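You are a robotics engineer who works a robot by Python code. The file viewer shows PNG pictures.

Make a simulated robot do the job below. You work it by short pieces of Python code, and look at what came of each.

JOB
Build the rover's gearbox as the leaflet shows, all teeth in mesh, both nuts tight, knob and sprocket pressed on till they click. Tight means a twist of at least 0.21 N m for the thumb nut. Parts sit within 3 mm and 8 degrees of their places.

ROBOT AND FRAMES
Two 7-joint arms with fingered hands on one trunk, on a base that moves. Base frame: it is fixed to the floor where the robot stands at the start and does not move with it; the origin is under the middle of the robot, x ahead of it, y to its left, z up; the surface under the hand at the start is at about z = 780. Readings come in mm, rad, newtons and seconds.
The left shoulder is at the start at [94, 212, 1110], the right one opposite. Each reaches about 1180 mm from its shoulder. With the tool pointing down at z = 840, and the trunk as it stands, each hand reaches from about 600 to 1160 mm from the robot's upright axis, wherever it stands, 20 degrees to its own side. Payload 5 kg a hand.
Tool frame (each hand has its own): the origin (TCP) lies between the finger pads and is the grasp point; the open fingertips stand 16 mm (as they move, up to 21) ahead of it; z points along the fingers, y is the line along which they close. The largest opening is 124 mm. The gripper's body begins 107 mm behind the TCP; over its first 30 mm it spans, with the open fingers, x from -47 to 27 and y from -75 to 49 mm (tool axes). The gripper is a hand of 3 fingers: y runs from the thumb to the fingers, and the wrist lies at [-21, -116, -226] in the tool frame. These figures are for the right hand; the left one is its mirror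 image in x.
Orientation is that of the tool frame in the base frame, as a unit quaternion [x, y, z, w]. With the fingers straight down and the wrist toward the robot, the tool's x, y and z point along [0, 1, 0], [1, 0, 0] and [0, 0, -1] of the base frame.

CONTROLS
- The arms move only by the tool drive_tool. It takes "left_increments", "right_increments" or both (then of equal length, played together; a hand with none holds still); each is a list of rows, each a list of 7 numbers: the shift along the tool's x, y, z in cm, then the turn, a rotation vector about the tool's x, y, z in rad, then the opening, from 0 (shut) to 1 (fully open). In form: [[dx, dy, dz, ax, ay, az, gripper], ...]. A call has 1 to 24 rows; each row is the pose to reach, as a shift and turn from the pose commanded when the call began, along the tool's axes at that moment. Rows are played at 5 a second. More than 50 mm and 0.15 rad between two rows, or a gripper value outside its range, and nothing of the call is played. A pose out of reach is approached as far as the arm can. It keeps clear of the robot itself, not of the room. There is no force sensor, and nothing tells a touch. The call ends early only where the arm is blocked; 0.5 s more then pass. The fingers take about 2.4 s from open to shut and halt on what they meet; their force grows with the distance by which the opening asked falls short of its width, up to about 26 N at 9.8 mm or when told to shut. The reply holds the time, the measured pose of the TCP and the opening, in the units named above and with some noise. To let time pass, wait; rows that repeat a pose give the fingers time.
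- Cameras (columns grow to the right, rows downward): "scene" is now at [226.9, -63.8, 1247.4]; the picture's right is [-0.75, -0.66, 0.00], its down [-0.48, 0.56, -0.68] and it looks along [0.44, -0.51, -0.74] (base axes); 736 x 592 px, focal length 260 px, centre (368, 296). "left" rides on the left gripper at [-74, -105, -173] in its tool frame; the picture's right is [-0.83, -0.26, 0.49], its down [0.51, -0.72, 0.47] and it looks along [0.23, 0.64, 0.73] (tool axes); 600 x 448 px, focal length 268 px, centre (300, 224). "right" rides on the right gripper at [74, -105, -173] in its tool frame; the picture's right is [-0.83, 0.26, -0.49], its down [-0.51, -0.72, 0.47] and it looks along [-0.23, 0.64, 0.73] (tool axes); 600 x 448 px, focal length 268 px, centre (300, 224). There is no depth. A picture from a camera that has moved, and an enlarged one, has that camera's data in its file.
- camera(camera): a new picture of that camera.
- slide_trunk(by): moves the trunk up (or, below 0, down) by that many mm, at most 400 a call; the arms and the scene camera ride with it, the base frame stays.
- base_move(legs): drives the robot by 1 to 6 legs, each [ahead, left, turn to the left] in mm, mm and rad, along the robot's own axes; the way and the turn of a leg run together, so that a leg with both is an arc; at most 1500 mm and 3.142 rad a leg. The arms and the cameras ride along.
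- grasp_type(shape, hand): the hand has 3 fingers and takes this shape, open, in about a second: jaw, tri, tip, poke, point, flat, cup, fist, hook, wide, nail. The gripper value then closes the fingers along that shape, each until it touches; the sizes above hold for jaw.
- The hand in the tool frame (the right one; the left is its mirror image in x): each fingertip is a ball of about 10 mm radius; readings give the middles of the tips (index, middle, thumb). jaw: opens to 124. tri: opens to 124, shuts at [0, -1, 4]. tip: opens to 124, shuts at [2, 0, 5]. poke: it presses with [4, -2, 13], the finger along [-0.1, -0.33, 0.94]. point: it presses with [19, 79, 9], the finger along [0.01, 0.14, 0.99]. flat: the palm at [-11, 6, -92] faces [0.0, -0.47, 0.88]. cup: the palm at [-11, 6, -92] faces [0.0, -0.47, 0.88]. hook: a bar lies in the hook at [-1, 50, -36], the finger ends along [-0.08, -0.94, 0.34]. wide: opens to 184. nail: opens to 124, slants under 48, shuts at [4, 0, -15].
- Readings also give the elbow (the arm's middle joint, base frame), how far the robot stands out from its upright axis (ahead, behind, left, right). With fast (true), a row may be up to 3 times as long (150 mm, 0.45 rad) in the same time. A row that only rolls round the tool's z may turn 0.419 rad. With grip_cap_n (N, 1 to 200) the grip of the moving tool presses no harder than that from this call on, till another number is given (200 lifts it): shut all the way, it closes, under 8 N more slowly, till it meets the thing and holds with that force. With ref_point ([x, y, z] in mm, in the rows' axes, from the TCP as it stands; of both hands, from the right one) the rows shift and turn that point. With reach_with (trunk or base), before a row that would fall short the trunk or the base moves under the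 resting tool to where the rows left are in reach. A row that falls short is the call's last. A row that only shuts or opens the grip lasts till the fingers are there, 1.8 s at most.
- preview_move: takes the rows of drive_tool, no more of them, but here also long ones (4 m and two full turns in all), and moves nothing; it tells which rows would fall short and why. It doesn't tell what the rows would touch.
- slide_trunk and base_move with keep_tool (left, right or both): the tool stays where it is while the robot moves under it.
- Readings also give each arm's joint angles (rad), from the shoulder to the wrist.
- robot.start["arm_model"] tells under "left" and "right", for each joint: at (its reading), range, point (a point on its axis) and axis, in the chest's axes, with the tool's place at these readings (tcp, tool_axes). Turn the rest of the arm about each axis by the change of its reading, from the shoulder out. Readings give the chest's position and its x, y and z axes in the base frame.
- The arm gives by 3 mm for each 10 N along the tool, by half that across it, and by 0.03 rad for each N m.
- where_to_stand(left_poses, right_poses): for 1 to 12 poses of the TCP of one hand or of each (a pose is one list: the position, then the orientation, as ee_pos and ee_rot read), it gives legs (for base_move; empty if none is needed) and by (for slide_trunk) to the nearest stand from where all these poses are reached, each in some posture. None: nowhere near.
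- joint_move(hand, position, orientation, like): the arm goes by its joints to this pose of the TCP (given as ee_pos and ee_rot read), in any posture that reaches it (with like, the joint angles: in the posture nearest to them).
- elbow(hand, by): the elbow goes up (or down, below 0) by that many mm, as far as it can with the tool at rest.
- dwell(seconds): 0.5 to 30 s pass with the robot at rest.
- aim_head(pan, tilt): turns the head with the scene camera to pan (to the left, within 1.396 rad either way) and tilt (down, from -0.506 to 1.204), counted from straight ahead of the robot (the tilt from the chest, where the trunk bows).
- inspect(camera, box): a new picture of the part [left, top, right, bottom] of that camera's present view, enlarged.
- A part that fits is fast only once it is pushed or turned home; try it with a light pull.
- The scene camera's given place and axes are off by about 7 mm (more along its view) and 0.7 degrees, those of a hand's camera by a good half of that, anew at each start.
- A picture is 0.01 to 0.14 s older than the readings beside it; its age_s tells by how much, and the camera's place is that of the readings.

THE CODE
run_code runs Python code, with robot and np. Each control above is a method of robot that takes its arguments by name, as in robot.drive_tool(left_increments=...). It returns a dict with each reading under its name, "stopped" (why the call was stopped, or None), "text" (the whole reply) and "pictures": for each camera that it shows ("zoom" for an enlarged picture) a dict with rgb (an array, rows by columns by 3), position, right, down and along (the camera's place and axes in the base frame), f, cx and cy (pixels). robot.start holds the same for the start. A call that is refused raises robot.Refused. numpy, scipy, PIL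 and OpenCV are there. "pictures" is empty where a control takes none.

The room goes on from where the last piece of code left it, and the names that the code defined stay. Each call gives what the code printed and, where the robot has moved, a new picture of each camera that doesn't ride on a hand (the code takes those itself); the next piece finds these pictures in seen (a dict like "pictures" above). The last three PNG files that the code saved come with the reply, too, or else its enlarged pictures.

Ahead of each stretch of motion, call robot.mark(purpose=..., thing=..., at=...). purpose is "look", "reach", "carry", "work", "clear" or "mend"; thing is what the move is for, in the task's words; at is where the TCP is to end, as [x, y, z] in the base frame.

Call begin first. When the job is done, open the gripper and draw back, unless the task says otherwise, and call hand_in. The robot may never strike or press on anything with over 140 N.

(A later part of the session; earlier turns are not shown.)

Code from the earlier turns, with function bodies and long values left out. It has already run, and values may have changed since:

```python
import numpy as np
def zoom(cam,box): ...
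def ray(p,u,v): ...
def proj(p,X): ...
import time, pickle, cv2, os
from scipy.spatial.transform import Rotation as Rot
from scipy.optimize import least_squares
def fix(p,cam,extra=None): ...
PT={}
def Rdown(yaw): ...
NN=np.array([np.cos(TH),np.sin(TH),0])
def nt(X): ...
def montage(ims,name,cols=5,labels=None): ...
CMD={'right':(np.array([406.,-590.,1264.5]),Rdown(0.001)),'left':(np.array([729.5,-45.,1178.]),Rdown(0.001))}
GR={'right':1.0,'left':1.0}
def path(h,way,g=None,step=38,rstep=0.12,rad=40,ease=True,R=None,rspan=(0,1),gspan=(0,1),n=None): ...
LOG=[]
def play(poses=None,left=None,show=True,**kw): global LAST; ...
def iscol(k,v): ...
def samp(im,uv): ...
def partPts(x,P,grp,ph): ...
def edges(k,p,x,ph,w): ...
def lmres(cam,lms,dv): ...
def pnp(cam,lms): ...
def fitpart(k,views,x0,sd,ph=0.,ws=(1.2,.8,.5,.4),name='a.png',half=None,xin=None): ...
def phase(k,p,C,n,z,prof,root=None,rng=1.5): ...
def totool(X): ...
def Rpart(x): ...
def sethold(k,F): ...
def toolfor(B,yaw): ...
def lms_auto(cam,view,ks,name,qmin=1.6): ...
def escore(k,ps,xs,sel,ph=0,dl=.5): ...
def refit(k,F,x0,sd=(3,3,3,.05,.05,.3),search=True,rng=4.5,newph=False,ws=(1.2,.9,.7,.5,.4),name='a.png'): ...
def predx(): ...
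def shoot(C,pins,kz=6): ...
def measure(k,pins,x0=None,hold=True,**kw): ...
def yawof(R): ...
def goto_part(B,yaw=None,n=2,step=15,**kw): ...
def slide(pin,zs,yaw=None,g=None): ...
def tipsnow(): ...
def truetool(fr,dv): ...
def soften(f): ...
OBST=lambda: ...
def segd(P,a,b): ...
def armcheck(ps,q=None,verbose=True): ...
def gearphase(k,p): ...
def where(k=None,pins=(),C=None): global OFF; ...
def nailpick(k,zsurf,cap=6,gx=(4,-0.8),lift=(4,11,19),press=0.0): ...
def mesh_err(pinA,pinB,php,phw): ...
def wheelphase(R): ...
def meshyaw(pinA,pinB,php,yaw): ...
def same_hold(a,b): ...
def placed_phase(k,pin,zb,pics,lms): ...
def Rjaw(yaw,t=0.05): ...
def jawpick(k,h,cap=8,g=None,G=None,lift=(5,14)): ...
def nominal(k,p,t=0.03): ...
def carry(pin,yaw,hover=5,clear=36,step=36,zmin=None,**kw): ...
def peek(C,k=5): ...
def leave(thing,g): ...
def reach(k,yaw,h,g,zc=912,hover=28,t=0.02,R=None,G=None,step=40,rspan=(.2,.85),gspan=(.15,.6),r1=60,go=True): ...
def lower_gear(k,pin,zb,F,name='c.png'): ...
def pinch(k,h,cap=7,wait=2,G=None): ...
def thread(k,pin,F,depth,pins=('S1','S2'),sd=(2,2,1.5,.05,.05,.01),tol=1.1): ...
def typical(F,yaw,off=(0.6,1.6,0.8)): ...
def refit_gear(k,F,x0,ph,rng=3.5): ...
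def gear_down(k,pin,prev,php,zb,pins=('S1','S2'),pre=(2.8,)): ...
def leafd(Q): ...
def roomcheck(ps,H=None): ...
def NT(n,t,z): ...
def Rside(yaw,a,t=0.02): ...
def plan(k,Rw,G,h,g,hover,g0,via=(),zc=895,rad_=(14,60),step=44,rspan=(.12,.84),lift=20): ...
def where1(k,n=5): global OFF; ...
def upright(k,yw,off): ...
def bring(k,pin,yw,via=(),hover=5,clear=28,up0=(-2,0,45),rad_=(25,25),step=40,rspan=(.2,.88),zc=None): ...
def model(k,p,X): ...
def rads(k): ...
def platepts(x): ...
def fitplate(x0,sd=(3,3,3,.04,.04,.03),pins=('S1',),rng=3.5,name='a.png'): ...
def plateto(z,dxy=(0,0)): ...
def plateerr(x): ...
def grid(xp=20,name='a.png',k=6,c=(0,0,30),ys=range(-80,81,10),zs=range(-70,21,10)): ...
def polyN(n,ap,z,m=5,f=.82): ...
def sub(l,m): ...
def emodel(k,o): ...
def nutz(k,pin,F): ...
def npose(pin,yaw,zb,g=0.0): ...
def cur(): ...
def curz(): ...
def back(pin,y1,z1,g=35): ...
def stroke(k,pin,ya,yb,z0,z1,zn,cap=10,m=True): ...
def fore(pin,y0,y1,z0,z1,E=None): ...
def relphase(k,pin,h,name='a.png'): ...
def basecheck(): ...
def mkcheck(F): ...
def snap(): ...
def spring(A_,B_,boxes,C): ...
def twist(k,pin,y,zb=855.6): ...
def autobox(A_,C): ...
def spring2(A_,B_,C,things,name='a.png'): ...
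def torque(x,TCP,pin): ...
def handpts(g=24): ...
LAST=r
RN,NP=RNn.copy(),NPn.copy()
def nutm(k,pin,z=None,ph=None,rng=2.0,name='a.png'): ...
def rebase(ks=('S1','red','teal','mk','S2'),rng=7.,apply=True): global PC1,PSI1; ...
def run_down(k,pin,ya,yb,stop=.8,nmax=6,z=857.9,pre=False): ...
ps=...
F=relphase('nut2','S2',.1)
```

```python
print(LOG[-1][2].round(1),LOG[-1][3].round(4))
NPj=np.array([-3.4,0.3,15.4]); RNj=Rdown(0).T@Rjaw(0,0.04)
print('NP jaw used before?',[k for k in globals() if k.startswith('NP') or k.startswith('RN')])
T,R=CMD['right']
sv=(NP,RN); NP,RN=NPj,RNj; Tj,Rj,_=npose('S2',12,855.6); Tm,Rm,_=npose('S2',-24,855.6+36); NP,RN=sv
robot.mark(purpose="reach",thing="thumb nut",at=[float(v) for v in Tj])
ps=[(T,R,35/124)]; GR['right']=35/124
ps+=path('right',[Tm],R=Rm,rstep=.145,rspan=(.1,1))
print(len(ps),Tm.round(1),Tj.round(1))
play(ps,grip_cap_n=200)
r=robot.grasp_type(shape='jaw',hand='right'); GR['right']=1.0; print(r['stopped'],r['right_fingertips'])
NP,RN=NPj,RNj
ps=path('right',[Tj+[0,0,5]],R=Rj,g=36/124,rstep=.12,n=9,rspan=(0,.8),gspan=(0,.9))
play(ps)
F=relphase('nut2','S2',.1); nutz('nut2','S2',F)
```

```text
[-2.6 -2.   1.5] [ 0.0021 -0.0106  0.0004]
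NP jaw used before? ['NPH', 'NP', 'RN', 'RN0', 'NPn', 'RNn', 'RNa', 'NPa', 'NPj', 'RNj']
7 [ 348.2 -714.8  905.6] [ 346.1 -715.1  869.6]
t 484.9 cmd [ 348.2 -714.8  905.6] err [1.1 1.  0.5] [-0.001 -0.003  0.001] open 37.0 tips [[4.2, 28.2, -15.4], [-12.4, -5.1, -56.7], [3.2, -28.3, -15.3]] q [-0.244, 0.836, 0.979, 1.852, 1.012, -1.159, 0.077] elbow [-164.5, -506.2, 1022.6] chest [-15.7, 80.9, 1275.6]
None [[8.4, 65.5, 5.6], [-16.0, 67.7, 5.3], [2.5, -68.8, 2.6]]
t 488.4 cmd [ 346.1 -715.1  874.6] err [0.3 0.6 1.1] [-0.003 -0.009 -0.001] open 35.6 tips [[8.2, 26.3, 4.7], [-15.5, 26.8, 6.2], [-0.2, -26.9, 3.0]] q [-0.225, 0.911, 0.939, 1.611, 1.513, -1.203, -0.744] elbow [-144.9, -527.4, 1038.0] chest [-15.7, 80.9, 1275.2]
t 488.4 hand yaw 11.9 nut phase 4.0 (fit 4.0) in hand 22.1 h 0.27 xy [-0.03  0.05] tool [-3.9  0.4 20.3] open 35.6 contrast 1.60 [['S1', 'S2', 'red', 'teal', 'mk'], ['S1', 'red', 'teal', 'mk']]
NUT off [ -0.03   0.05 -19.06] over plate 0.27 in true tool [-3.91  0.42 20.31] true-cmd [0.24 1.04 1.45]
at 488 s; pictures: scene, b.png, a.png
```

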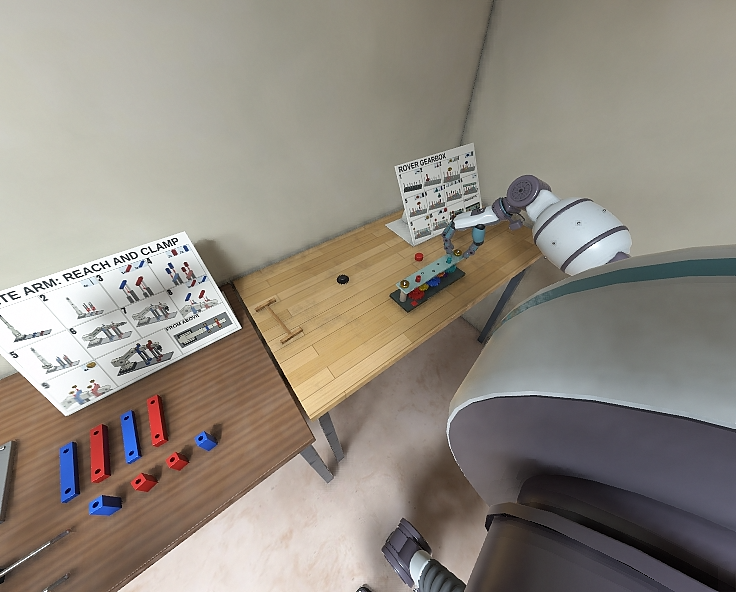

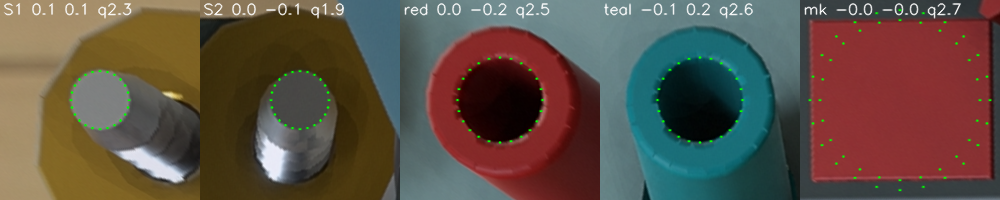

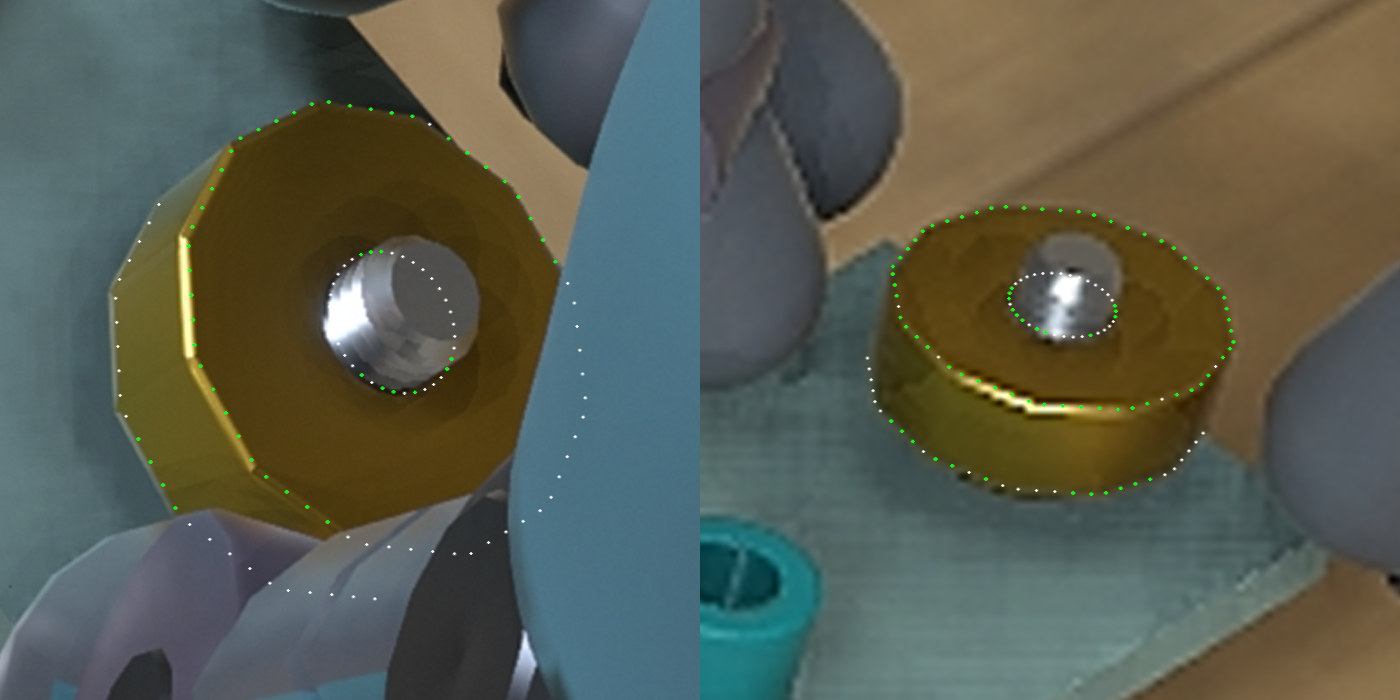

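```python
OW=np.array([.4,.9,1.4])
robot.mark(purpose="work",thing="thumb nut",at=[float(v) for v in npose('S2',-20,855.7)[0]])
ps=[npose('S2',12,857,34/124),npose('S2',12,855.7,33/124),npose('S2',12,855.7,0)]+[npose('S2',y,855.7) for y in (8,1,-4)]
play(ps,grip_cap_n=200)
F=relphase('nut2','S2',.1); mkcheck(F); nutz('nut2','S2',F)
```

```text
t 491.2 cmd [ 347.4 -715.2  869.7] err [0.6 3.  0.9] [ 0.003 -0.001  0.001] open 16.2 tips [[9.1, 13.9, 4.8], [-16.2, 17.8, 4.5], [-6.2, -21.2, 3.1]] q [-0.265, 0.871, 0.946, 1.709, 1.326, -1.1, -0.401] elbow [-165.4, -516.5, 1036.5] chest [-16.4, 81.9, 1275.7]
t 491.2 hand yaw -3.9 nut phase 5.5 (fit 4.4) in hand 9.4 h 0.20 xy [-0.14  0.19] tool [-5.2  0.8 16.4] open 16.2 contrast 1.65 [['S1', 'S2', 'red', 'teal', 'mk'], ['S1', 'red', 'teal', 'mk']]
   mark moved [0.09 0.15] q 2.23 tips [[9.1, 13.9, 4.8], [-16.2, 17.8, 4.5], [-6.2, -21.2, 3.1]]
NUT off [ -0.14   0.19 -19.12] over plate 0.2 in true tool [-5.21  0.75 16.35] true-cmd [-0.09  2.86  2.36]
at 491 s; pictures: scene, b.png, a.png
```

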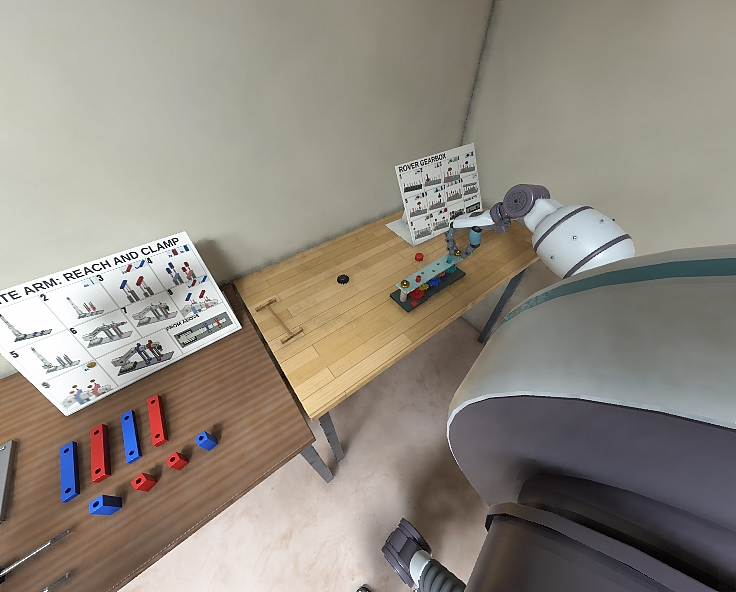

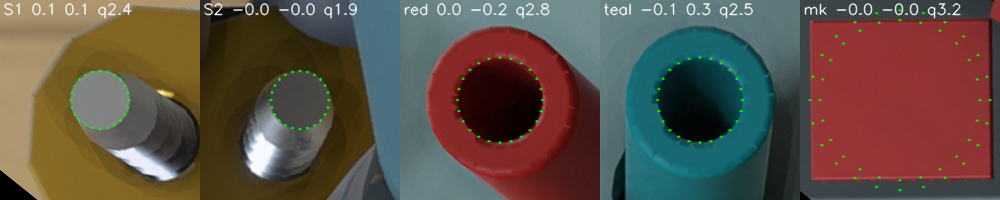

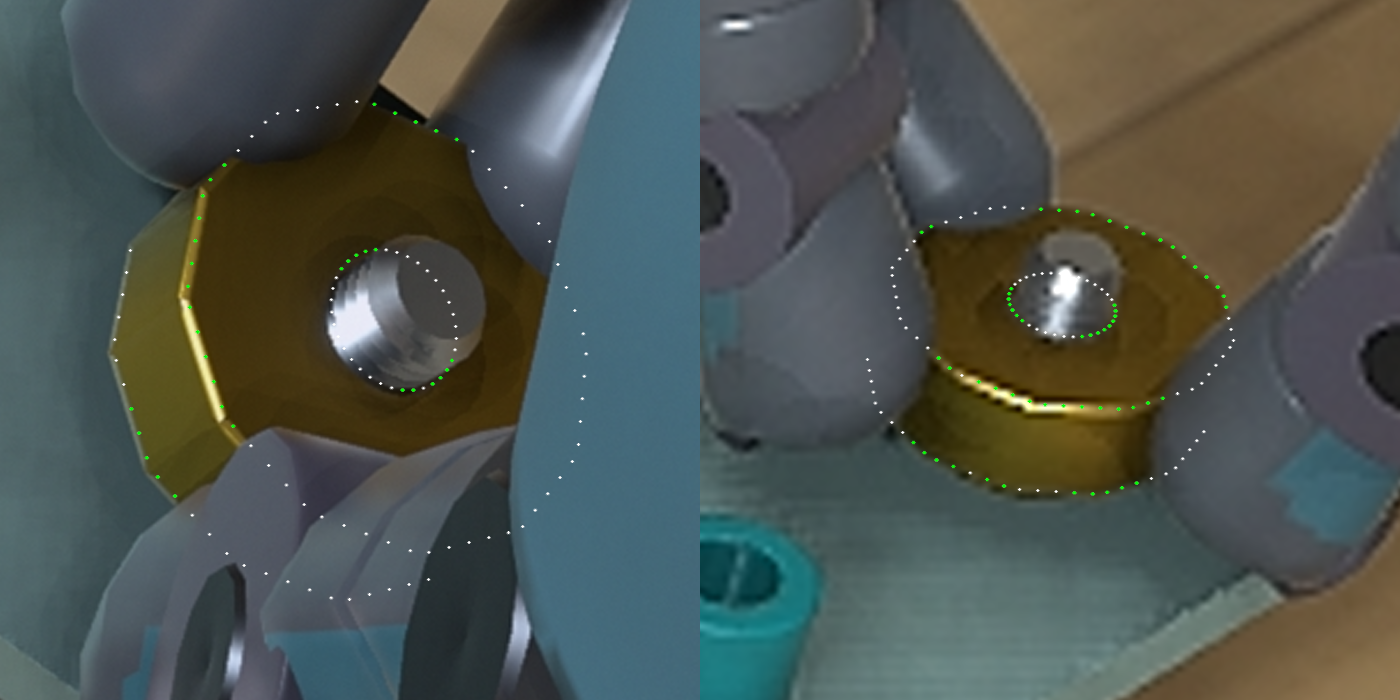

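```python
play([npose('S2',y,855.7) for y in (-8,-14,-18)],grip_cap_n=200)
F=relphase('nut2','S2',.1); mkcheck(F); nutz('nut2','S2',F)
```

```text
t 492.3 cmd [ 348.3 -715.1  869.7] err [2.6 5.  1.1] [-0.003 -0.002  0.01 ] open 14.2 tips [[9.6, 10.5, 4.3], [-15.7, 18.0, 5.4], [-4.0, -20.8, 3.0]] q [-0.264, 0.838, 0.934, 1.796, 1.105, -1.075, -0.077] elbow [-170.8, -505.1, 1023.1] chest [-16.2, 82.4, 1275.7]
t 492.3 hand yaw -17.3 nut phase 27.0 (fit 2.6) in hand 14.3 h 0.18 xy [-0.05  0.09] tool [-7.5  0.5 16.4] open 14.2 contrast 1.52 [['S2', 'red', 'teal'], ['S1', 'red', 'teal', 'mk']]
   mark moved [0.06 0.2 ] q 2.24 tips [[9.6, 10.5, 4.3], [-15.7, 18.0, 5.4], [-4.0, -20.8, 3.0]]
NUT off [ -0.05   0.09 -19.14] over plate 0.18 in true tool [-7.5   0.55 16.43] true-cmd [1.25 5.02 2.39]
at 492 s; pictures: scene, b.png, a.png
```

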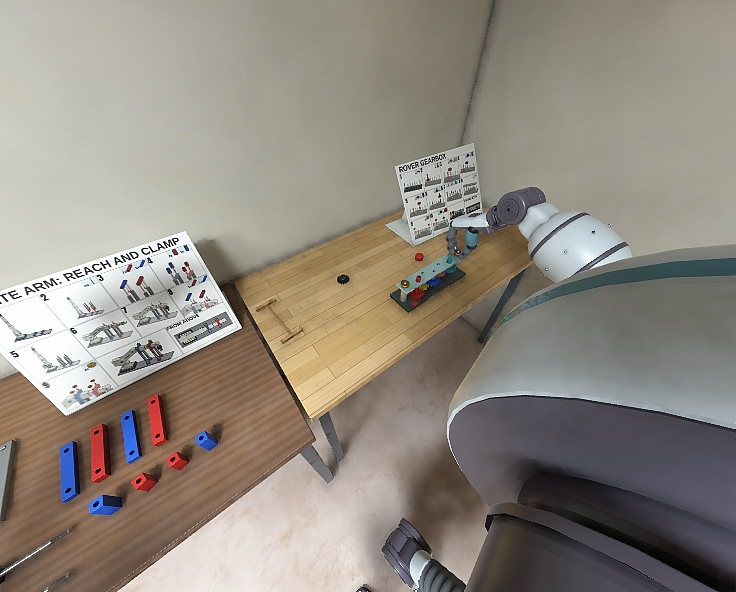

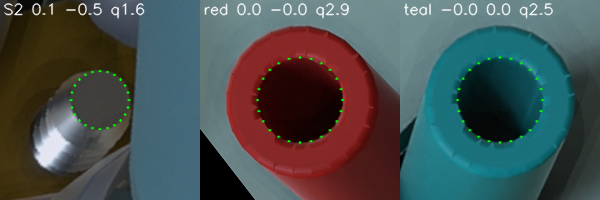

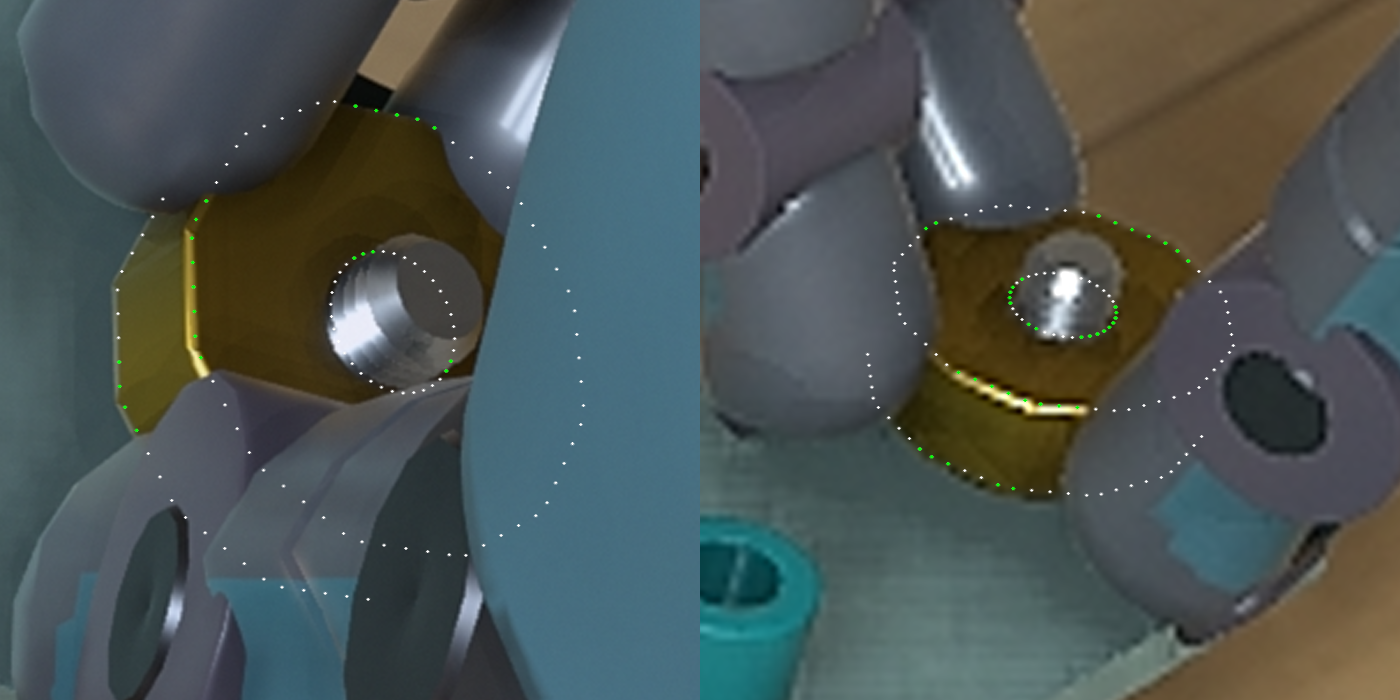

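```python
Tt,Rt=truetool(F['pics'][2],F['dv'][0]); A_=snap(); eA=LOG[-1]
robot.mark(purpose="clear",thing="thumb nut",at=[float(v) for v in CMD['right'][0]])
T,R=CMD['right']; play([(T,R,36/124)])
B_=snap()
PTs=PT['nut2']; 
things=[t for t in autobox(A_,Tt) if t[0] is not PT['nut2']]+[(PT['knob']-[0,0,0],15,796)]
x=spring2(A_,B_,Tt,things,'d.png'); torque(x,Tt,'S2')
F=relphase('nut2','S2',.1); mkcheck(F)
print('by readings: shift',(LOG[-1][2]-eA[2]).round(1),'turn',(LOG[-1][3]-eA[3]).round(4))
```

```text
t 493.8 cmd [ 348.3 -715.1  869.7] err [ 0.5  0.9 -0.2] [-0.002 -0.01   0.002] open 37.4 tips [[8.3, 28.1, 5.5], [-15.6, 27.7, 5.2], [-1.3, -28.2, 3.0]] q [-0.262, 0.833, 0.937, 1.792, 1.1, -1.07, -0.075] elbow [-172.2, -504.4, 1022.7] chest [-15.3, 80.3, 1276.4]
n 19 shift [-0.92 -3.95 -0.52] turn [ 0.0016 -0.0027 -0.0082] sd [0.6034 0.5778 0.5676 0.0026 0.0023 0.0016] med 0.15
side force [ 6.1 26.3] N; twist at TCP 0.275, about the stud 0.255 N m
t 493.8 hand yaw -17.9 nut phase 3.0 (fit 3.3) in hand 20.9 h 0.09 xy [ 0.1  -0.16] tool [-3.7  0.6 15.7] open 37.4 contrast 1.39 [['S2', 'teal'], ['S1', 'red', 'teal', 'mk']]
   mark moved [0.12 0.19] q 2.24 tips [[8.3, 28.1, 5.5], [-15.6, 27.7, 5.2], [-1.3, -28.2, 3.0]]
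by readings: shift [-2.1 -4.1 -1.3] turn [ 0.0004 -0.0073 -0.0088]
at 494 s; pictures: scene, d.png, b.png, a.png
```

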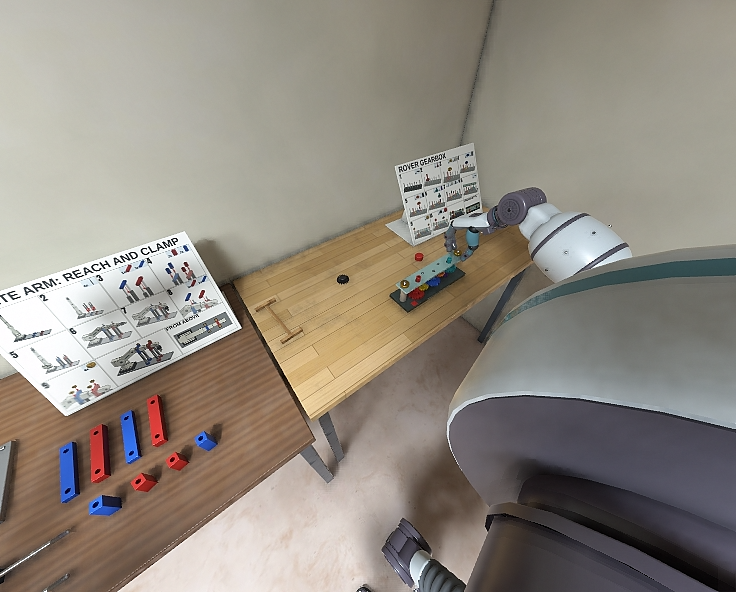

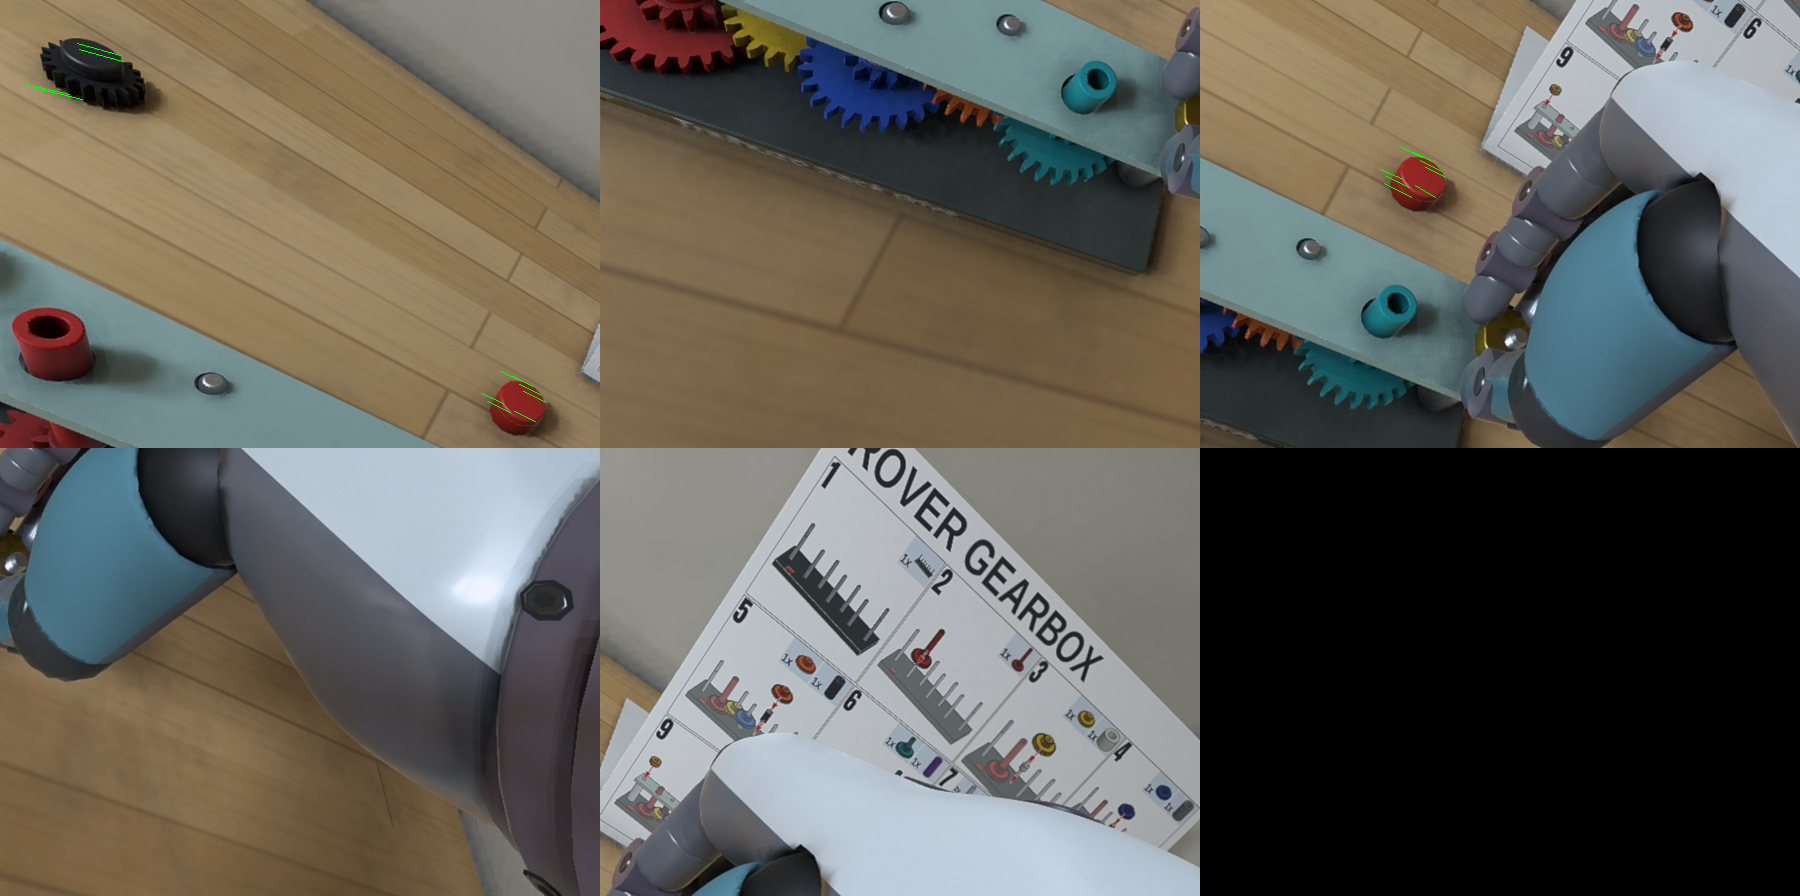

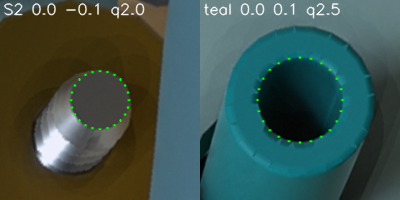

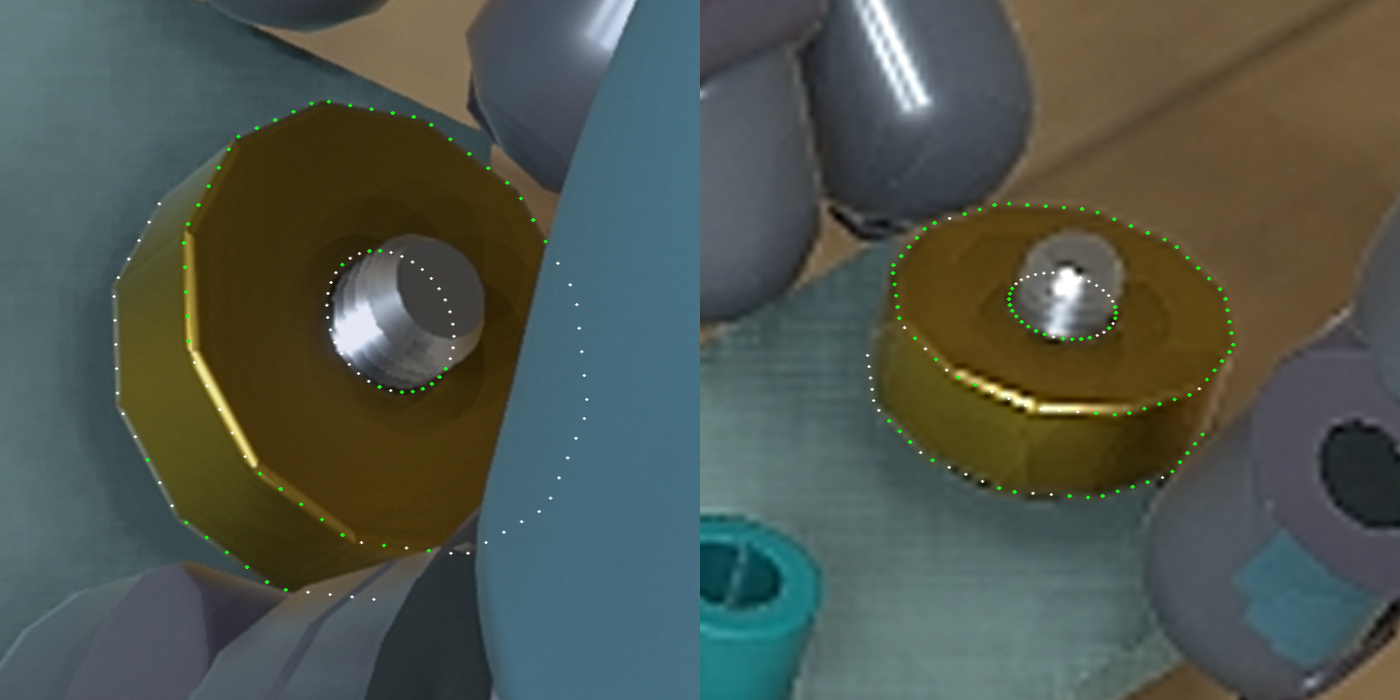

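```python
p=fix(A_[5],'right'); nrm=np.r_[270*NN[:2],-150]
def onleaf(u,v):
    o,d=ray(p,u,v); return o+d*((NT(690,0,780)-o)@nrm)/(d@nrm)
L=[onleaf(*u) for u in ((260,60),(330,70),(420,150),(230,130),(300,190),(120,240),(210,230),(400,230),(470,220),(440,290),(530,330),(50,340),(150,170))]
print(np.array([np.r_[nt(X)] for X in L]).round(0))
things2=[(X,22,'leaf') for X in L]+things[:4]+[(PT['knob'],15,796),(PT['red'],9,871.8),(PT['teal'],9,871.8)]+[(PT[k],5,857) for k in ('A2','A3','A4')]
def spring3(A_,B_,C,things,x0,name='d.png'):
    D=[]; ims=[]
    Q0=Rot.from_rotvec(x0[3:]).as_matrix()
    for i in range(1,len(A_)):
        a=cv2.cvtColor(A_[i]['rgb'],cv2.COLOR_RGB2GRAY); bb=cv2.cvtColor(B_[i]['rgb'],cv2.COLOR_RGB2GRAY); p=fix(A_[i],'right'); im=A_[i]['rgb'].copy()
        for X0,rr,surf in things:
            dep=(X0-p['position'])@p['along']
            if dep<30: continue
            u0=proj(p,X0); m=np.zeros_like(a); cv2.circle(m,tuple(np.clip(u0,-5000,5000).astype(int).tolist()),int(rr*p['f']/dep),255,-1); m[:8]=m[-8:]=0; m[:,:8]=m[:,-8:]=0
            if m.sum()==0: continue
            P=cv2.goodFeaturesToTrack(a,10,.15,6,mask=m)
            if P is None: continue
            Xs=[]
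            for u in P[:,0]:
                o,d=ray(p,u[0]+.5,u[1]+.5)
                Xs.append(o+d*((NT(690,0,780)-o)@nrm)/(d@nrm) if surf=='leaf' else o+d*(surf-o[2])/d[2])
            G=np.array([proj(p,C+Q0.T@(X-C-x0[:3]))-.5 for X in Xs],np.float32)[:,None]
            Q,st,er=cv2.calcOpticalFlowPyrLK(a,bb,P,G.copy(),winSize=(15,15),maxLevel=1,flags=cv2.OPTFLOW_USE_INITIAL_FLOW)
            for u,v,g,e,s_,X in zip(P[:,0],Q[:,0],G[:,0],er[:,0],st[:,0],Xs):
                w=a[int(u[1])-6:int(u[1])+7,int(u[0])-6:int(u[0])+7]
                if not s_ or e>14 or w.std()<9 or np.linalg.norm(v-g)>4: continue
                D.append((p,X,v+.5)); cv2.line(im,tuple(u.astype(int).tolist()),tuple(v.astype(int).tolist()),(0,255,0),1)
        ims.append(im)
    def res(y):
        Q=Rot.from_rotvec(y[3:]).as_matrix(); return np.concatenate([proj(p,C+Q.T@(X-C-y[:3]))-v for p,X,v in D])/.2
    s=least_squares(res,x0,x_scale=[1,1,1,.005,.005,.005],loss='soft_l1'); s=least_squares(res,s.x,x_scale=[1,1,1,.005,.005,.005],loss='cauchy'); sd=np.sqrt(np.diag(np.linalg.inv(s.jac.T@s.jac))); montage(ims,name,3)
    print('n',len(D),'shift',s.x[:3].round(2),'turn',s.x[3:].round(4),'sd',sd.round(4),'med',round(np.median(abs(s.fun))*.2,2)); return s.x
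x2=spring3(A_,B_,Tt,things2,x); torque(x2,Tt,'S2')
x3=spring3(A_,B_,Tt,things2,x2); torque(x3,Tt,'S2')
```

```text
[[ 818. -659. 1010.]
 [ 828. -702. 1029.]
 [ 830. -790. 1032.]
 [ 799. -669.  976.]
 [ 799. -736.  976.]
 [ 754. -647.  895.]
 [ 773. -698.  929.]
 [ 810. -819.  995.]
 [ 826. -860. 1024.]
 [ 804. -881.  985.]
 [ 814. -974. 1003.]
 [ 714. -644.  822.]
 [ 776. -638.  935.]]
n 172 shift [-1.1  -3.75 -0.84] turn [-0.0008 -0.0057 -0.0082] sd [0.0221 0.022  0.0441 0.0001 0.0002 0.0001] med 0.09
side force [ 7.3 25. ] N; twist at TCP 0.274, about the stud 0.244 N m
n 172 shift [-1.1  -3.75 -0.84] turn [-0.0008 -0.0057 -0.0082] sd [0.0221 0.022  0.0441 0.0001 0.0002 0.0001] med 0.09
side force [ 7.3 25. ] N; twist at TCP 0.274, about the stud 0.244 N m
at 494 s; pictures: d.png
```

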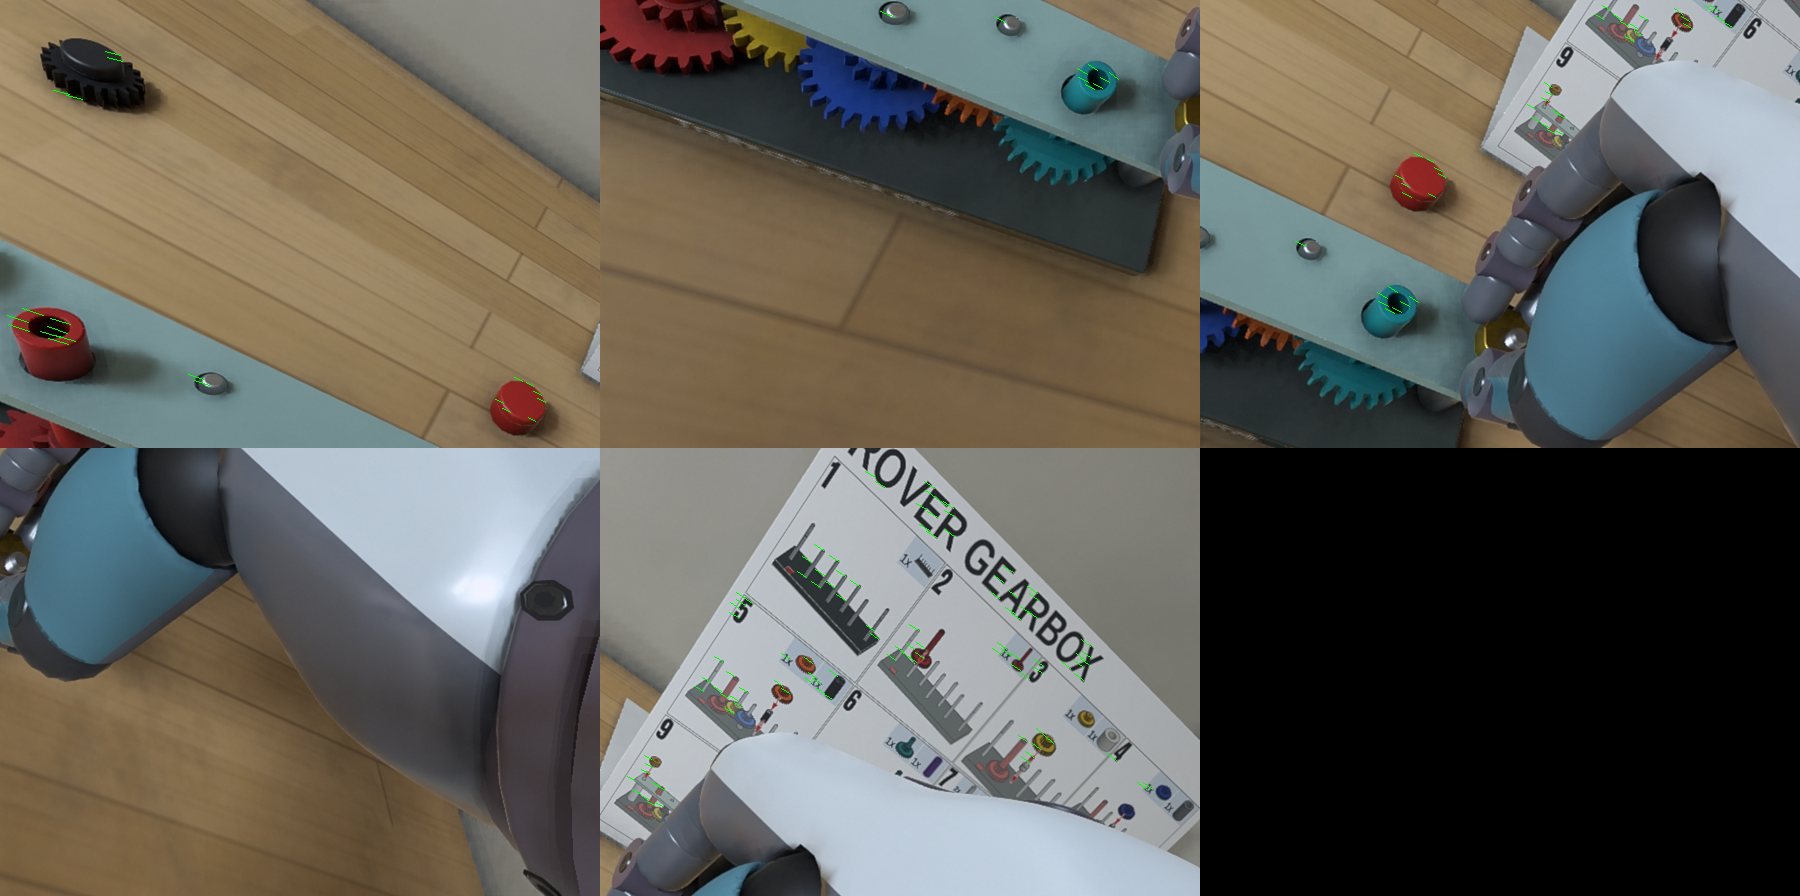

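```python
U0=snap(); S0=robot.camera(camera='scene')['pictures']['scene']
NP=np.array([-0.5,0.3,15.4]); OW=np.array([.4,1.1,1.4])
robot.mark(purpose="work",thing="thumb nut",at=[float(v) for v in npose('S2',-42,855.7)[0]])
ps=[npose('S2',-18,855.7,33/124),npose('S2',-18,855.7,0)]+[npose('S2',y,855.7) for y in (-23,-33,-40)]
play(ps,grip_cap_n=200); print(LAST['text'][:1500])
F=relphase('nut2','S2',.1); mkcheck(F); nutz('nut2','S2',F)
```

```text
t 496.8 cmd [ 347.7 -717.9  869.7] err [4.2 2.6 1.7] [-0.001 -0.002  0.016] open 13.9 tips [[9.8, 13.1, 4.4], [-15.8, 15.6, 5.3], [-9.2, -22.0, 2.0]] q [-0.202, 0.801, 0.888, 1.885, 0.759, -1.176, 0.4] elbow [-164.0, -496.2, 1002.6] chest [-14.9, 80.9, 1275.3]
time_s: 496.8
left_ee_pos: [640.1, 231.0, 1109.4]
left_ee_rot: [0.707, 0.707, 0.002, 0.0]
left_opening: 123.5
left_shape: jaw
left_fingertips: [[-9.6, 71.2, 4.0], [16.1, 72.3, 5.0], [-0.4, -71.7, 2.2]]
left_joint angles: [1.569, 0.754, -0.873, 2.08, 0.864, -1.745, 0.984]
left_elbow: [345.3, 600.6, 1133.8]
right_ee_pos: [351.9, -715.3, 871.4]
right_ee_rot: [0.903, 0.43, 0.009, 0.019]
right_opening: 13.9
right_shape: jaw
right_fingertips: [[9.8, 13.1, 4.4], [-15.8, 15.6, 5.3], [-9.2, -22.0, 2.0]]
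right_joint angles: [-0.202, 0.801, 0.888, 1.885, 0.759, -1.176, 0.4]
right_elbow: [-164.0, -496.2, 1002.6]
right joints allow a turn about the tool's z of: [1.396, -3.491]
trunk travel left (down, up): [-460.0, 104.0]
robot x, y, heading: [-63.2, 82.3, 0.002]
stands out: [800.0, 260.0, 613.0, 860.0]
chest position: [-14.9, 80.9, 1275.3]
chest axes: [[0.9081, 0.0021, -0.4188], [-0.0026, 1.0, -0.0006], [0.4188, 0.0016, 0.9081]]
head pan, tilt: [-0.853, 0.829]
t 496.8 hand yaw -39.2 nut phase 3.5 (fit 3.3) in hand 12.7 h 0.01 xy [0.06 0.01] tool [-3.6 -0.8 15.7] open 13.9 contrast 1.59 [['S2', 'teal'], ['S1', 'red', 'teal', 'mk']]
   mark moved [0.05 0.18] q 2.25 tips [[9.8, 13.1, 4.4], [-15.8, 15.6, 5.3], [-9.2, -22.0, 2.0]]
NUT off [  0.06   0.01 -19.31] over plate 0.01 in true tool [-3.61 -0.85 15.71] true-cmd [3.27 2.83 1.56]
at 497 s; pictures: scene, b.png, a.png
```

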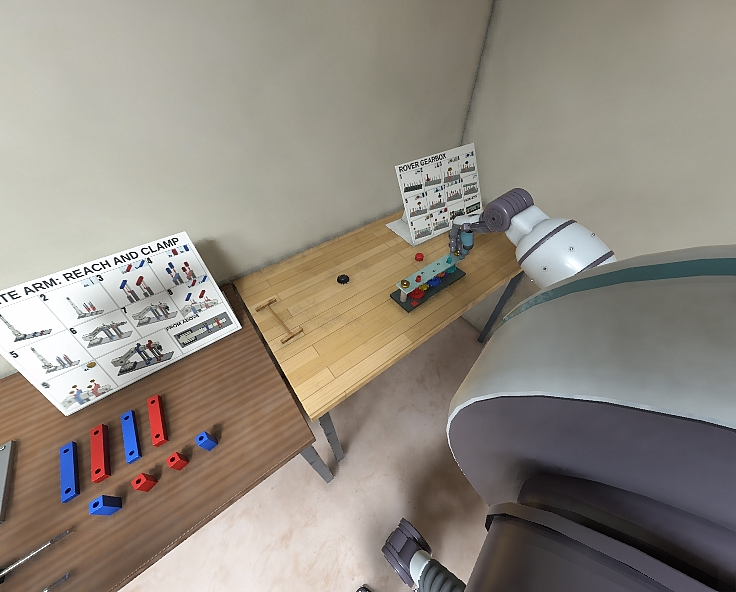

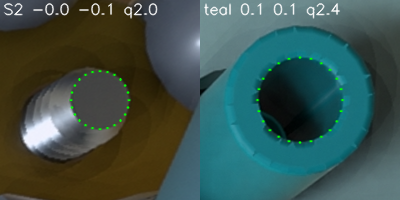

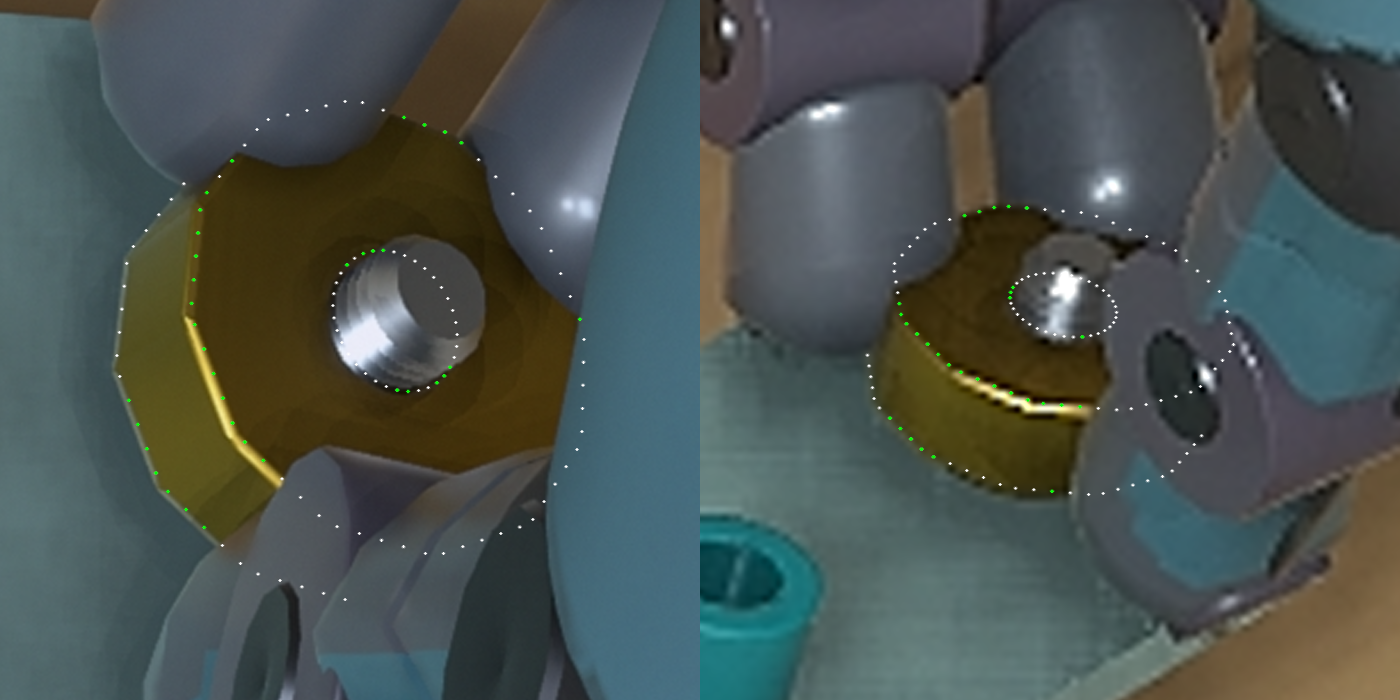

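```python
Tt,Rt=truetool(F['pics'][2],F['dv'][0]); A_=snap(); eA=LOG[-1]; SA=zoom('scene',[380,130,500,230]); 
robot.mark(purpose="clear",thing="thumb nut",at=[float(v) for v in CMD['right'][0]])
T,R=CMD['right']; play([(T,R,37/124)])
B_=snap(); SB=zoom('scene',[380,130,500,230])
x0=np.r_[LOG[-1][2]-eA[2],LOG[-1][3]-eA[3]]; print('readings',x0.round(4))
x2=spring3(A_,B_,Tt,things2,x0); x3=spring3(A_,B_,Tt,things2,x2); torque(x3,Tt,'S2')
a=cv2.cvtColor(SA['rgb'],cv2.COLOR_RGB2GRAY); b=cv2.cvtColor(SB['rgb'],cv2.COLOR_RGB2GRAY)
P=cv2.goodFeaturesToTrack(a,60,.1,8); Q,st,er=cv2.calcOpticalFlowPyrLK(a,b,P,None,winSize=(21,21))
print('head picture moved by rad',np.median((Q-P)[st[:,0]==1,0],0)/SA['f'])
F=relphase('nut2','S2',.1); mkcheck(F)
```

```text
t 498.3 cmd [ 347.7 -717.9  869.7] err [0.7 0.9 0.7] [-0.004 -0.005  0.001] open 37.3 tips [[7.4, 29.3, 4.7], [-15.2, 28.9, 5.2], [-0.9, -30.3, 3.8]] q [-0.202, 0.796, 0.89, 1.887, 0.749, -1.178, 0.41] elbow [-164.0, -489.6, 998.0] chest [-15.5, 81.5, 1274.9]
readings [-3.5    -1.7    -1.     -0.0026 -0.0037 -0.0152]
n 82 shift [-3.01 -1.87 -0.5 ] turn [-0.001  -0.004  -0.0136] sd [0.0214 0.0181 0.0561 0.0002 0.0003 0.0001] med 0.11
n 82 shift [-3.01 -1.87 -0.5 ] turn [-0.001  -0.004  -0.0136] sd [0.0214 0.0181 0.0561 0.0002 0.0003 0.0001] med 0.11
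side force [20.  12.4] N; twist at TCP 0.454, about the stud 0.431 N m
head picture moved by rad [-0.00126824 -0.00003242]
t 498.3 hand yaw -40.0 nut phase 4.0 (fit 3.6) in hand 14.0 h -0.07 xy [0.02 0.11] tool [-0.4  0.3 15.7] open 37.3 contrast 1.57 [['S2', 'teal'], ['S1', 'red', 'teal', 'mk']]
   mark moved [0.14 0.21] q 2.25 tips [[7.4, 29.3, 4.7], [-15.2, 28.9, 5.2], [-0.9, -30.3, 3.8]]
at 498 s; pictures: scene, d.png, b.png, a.png
```

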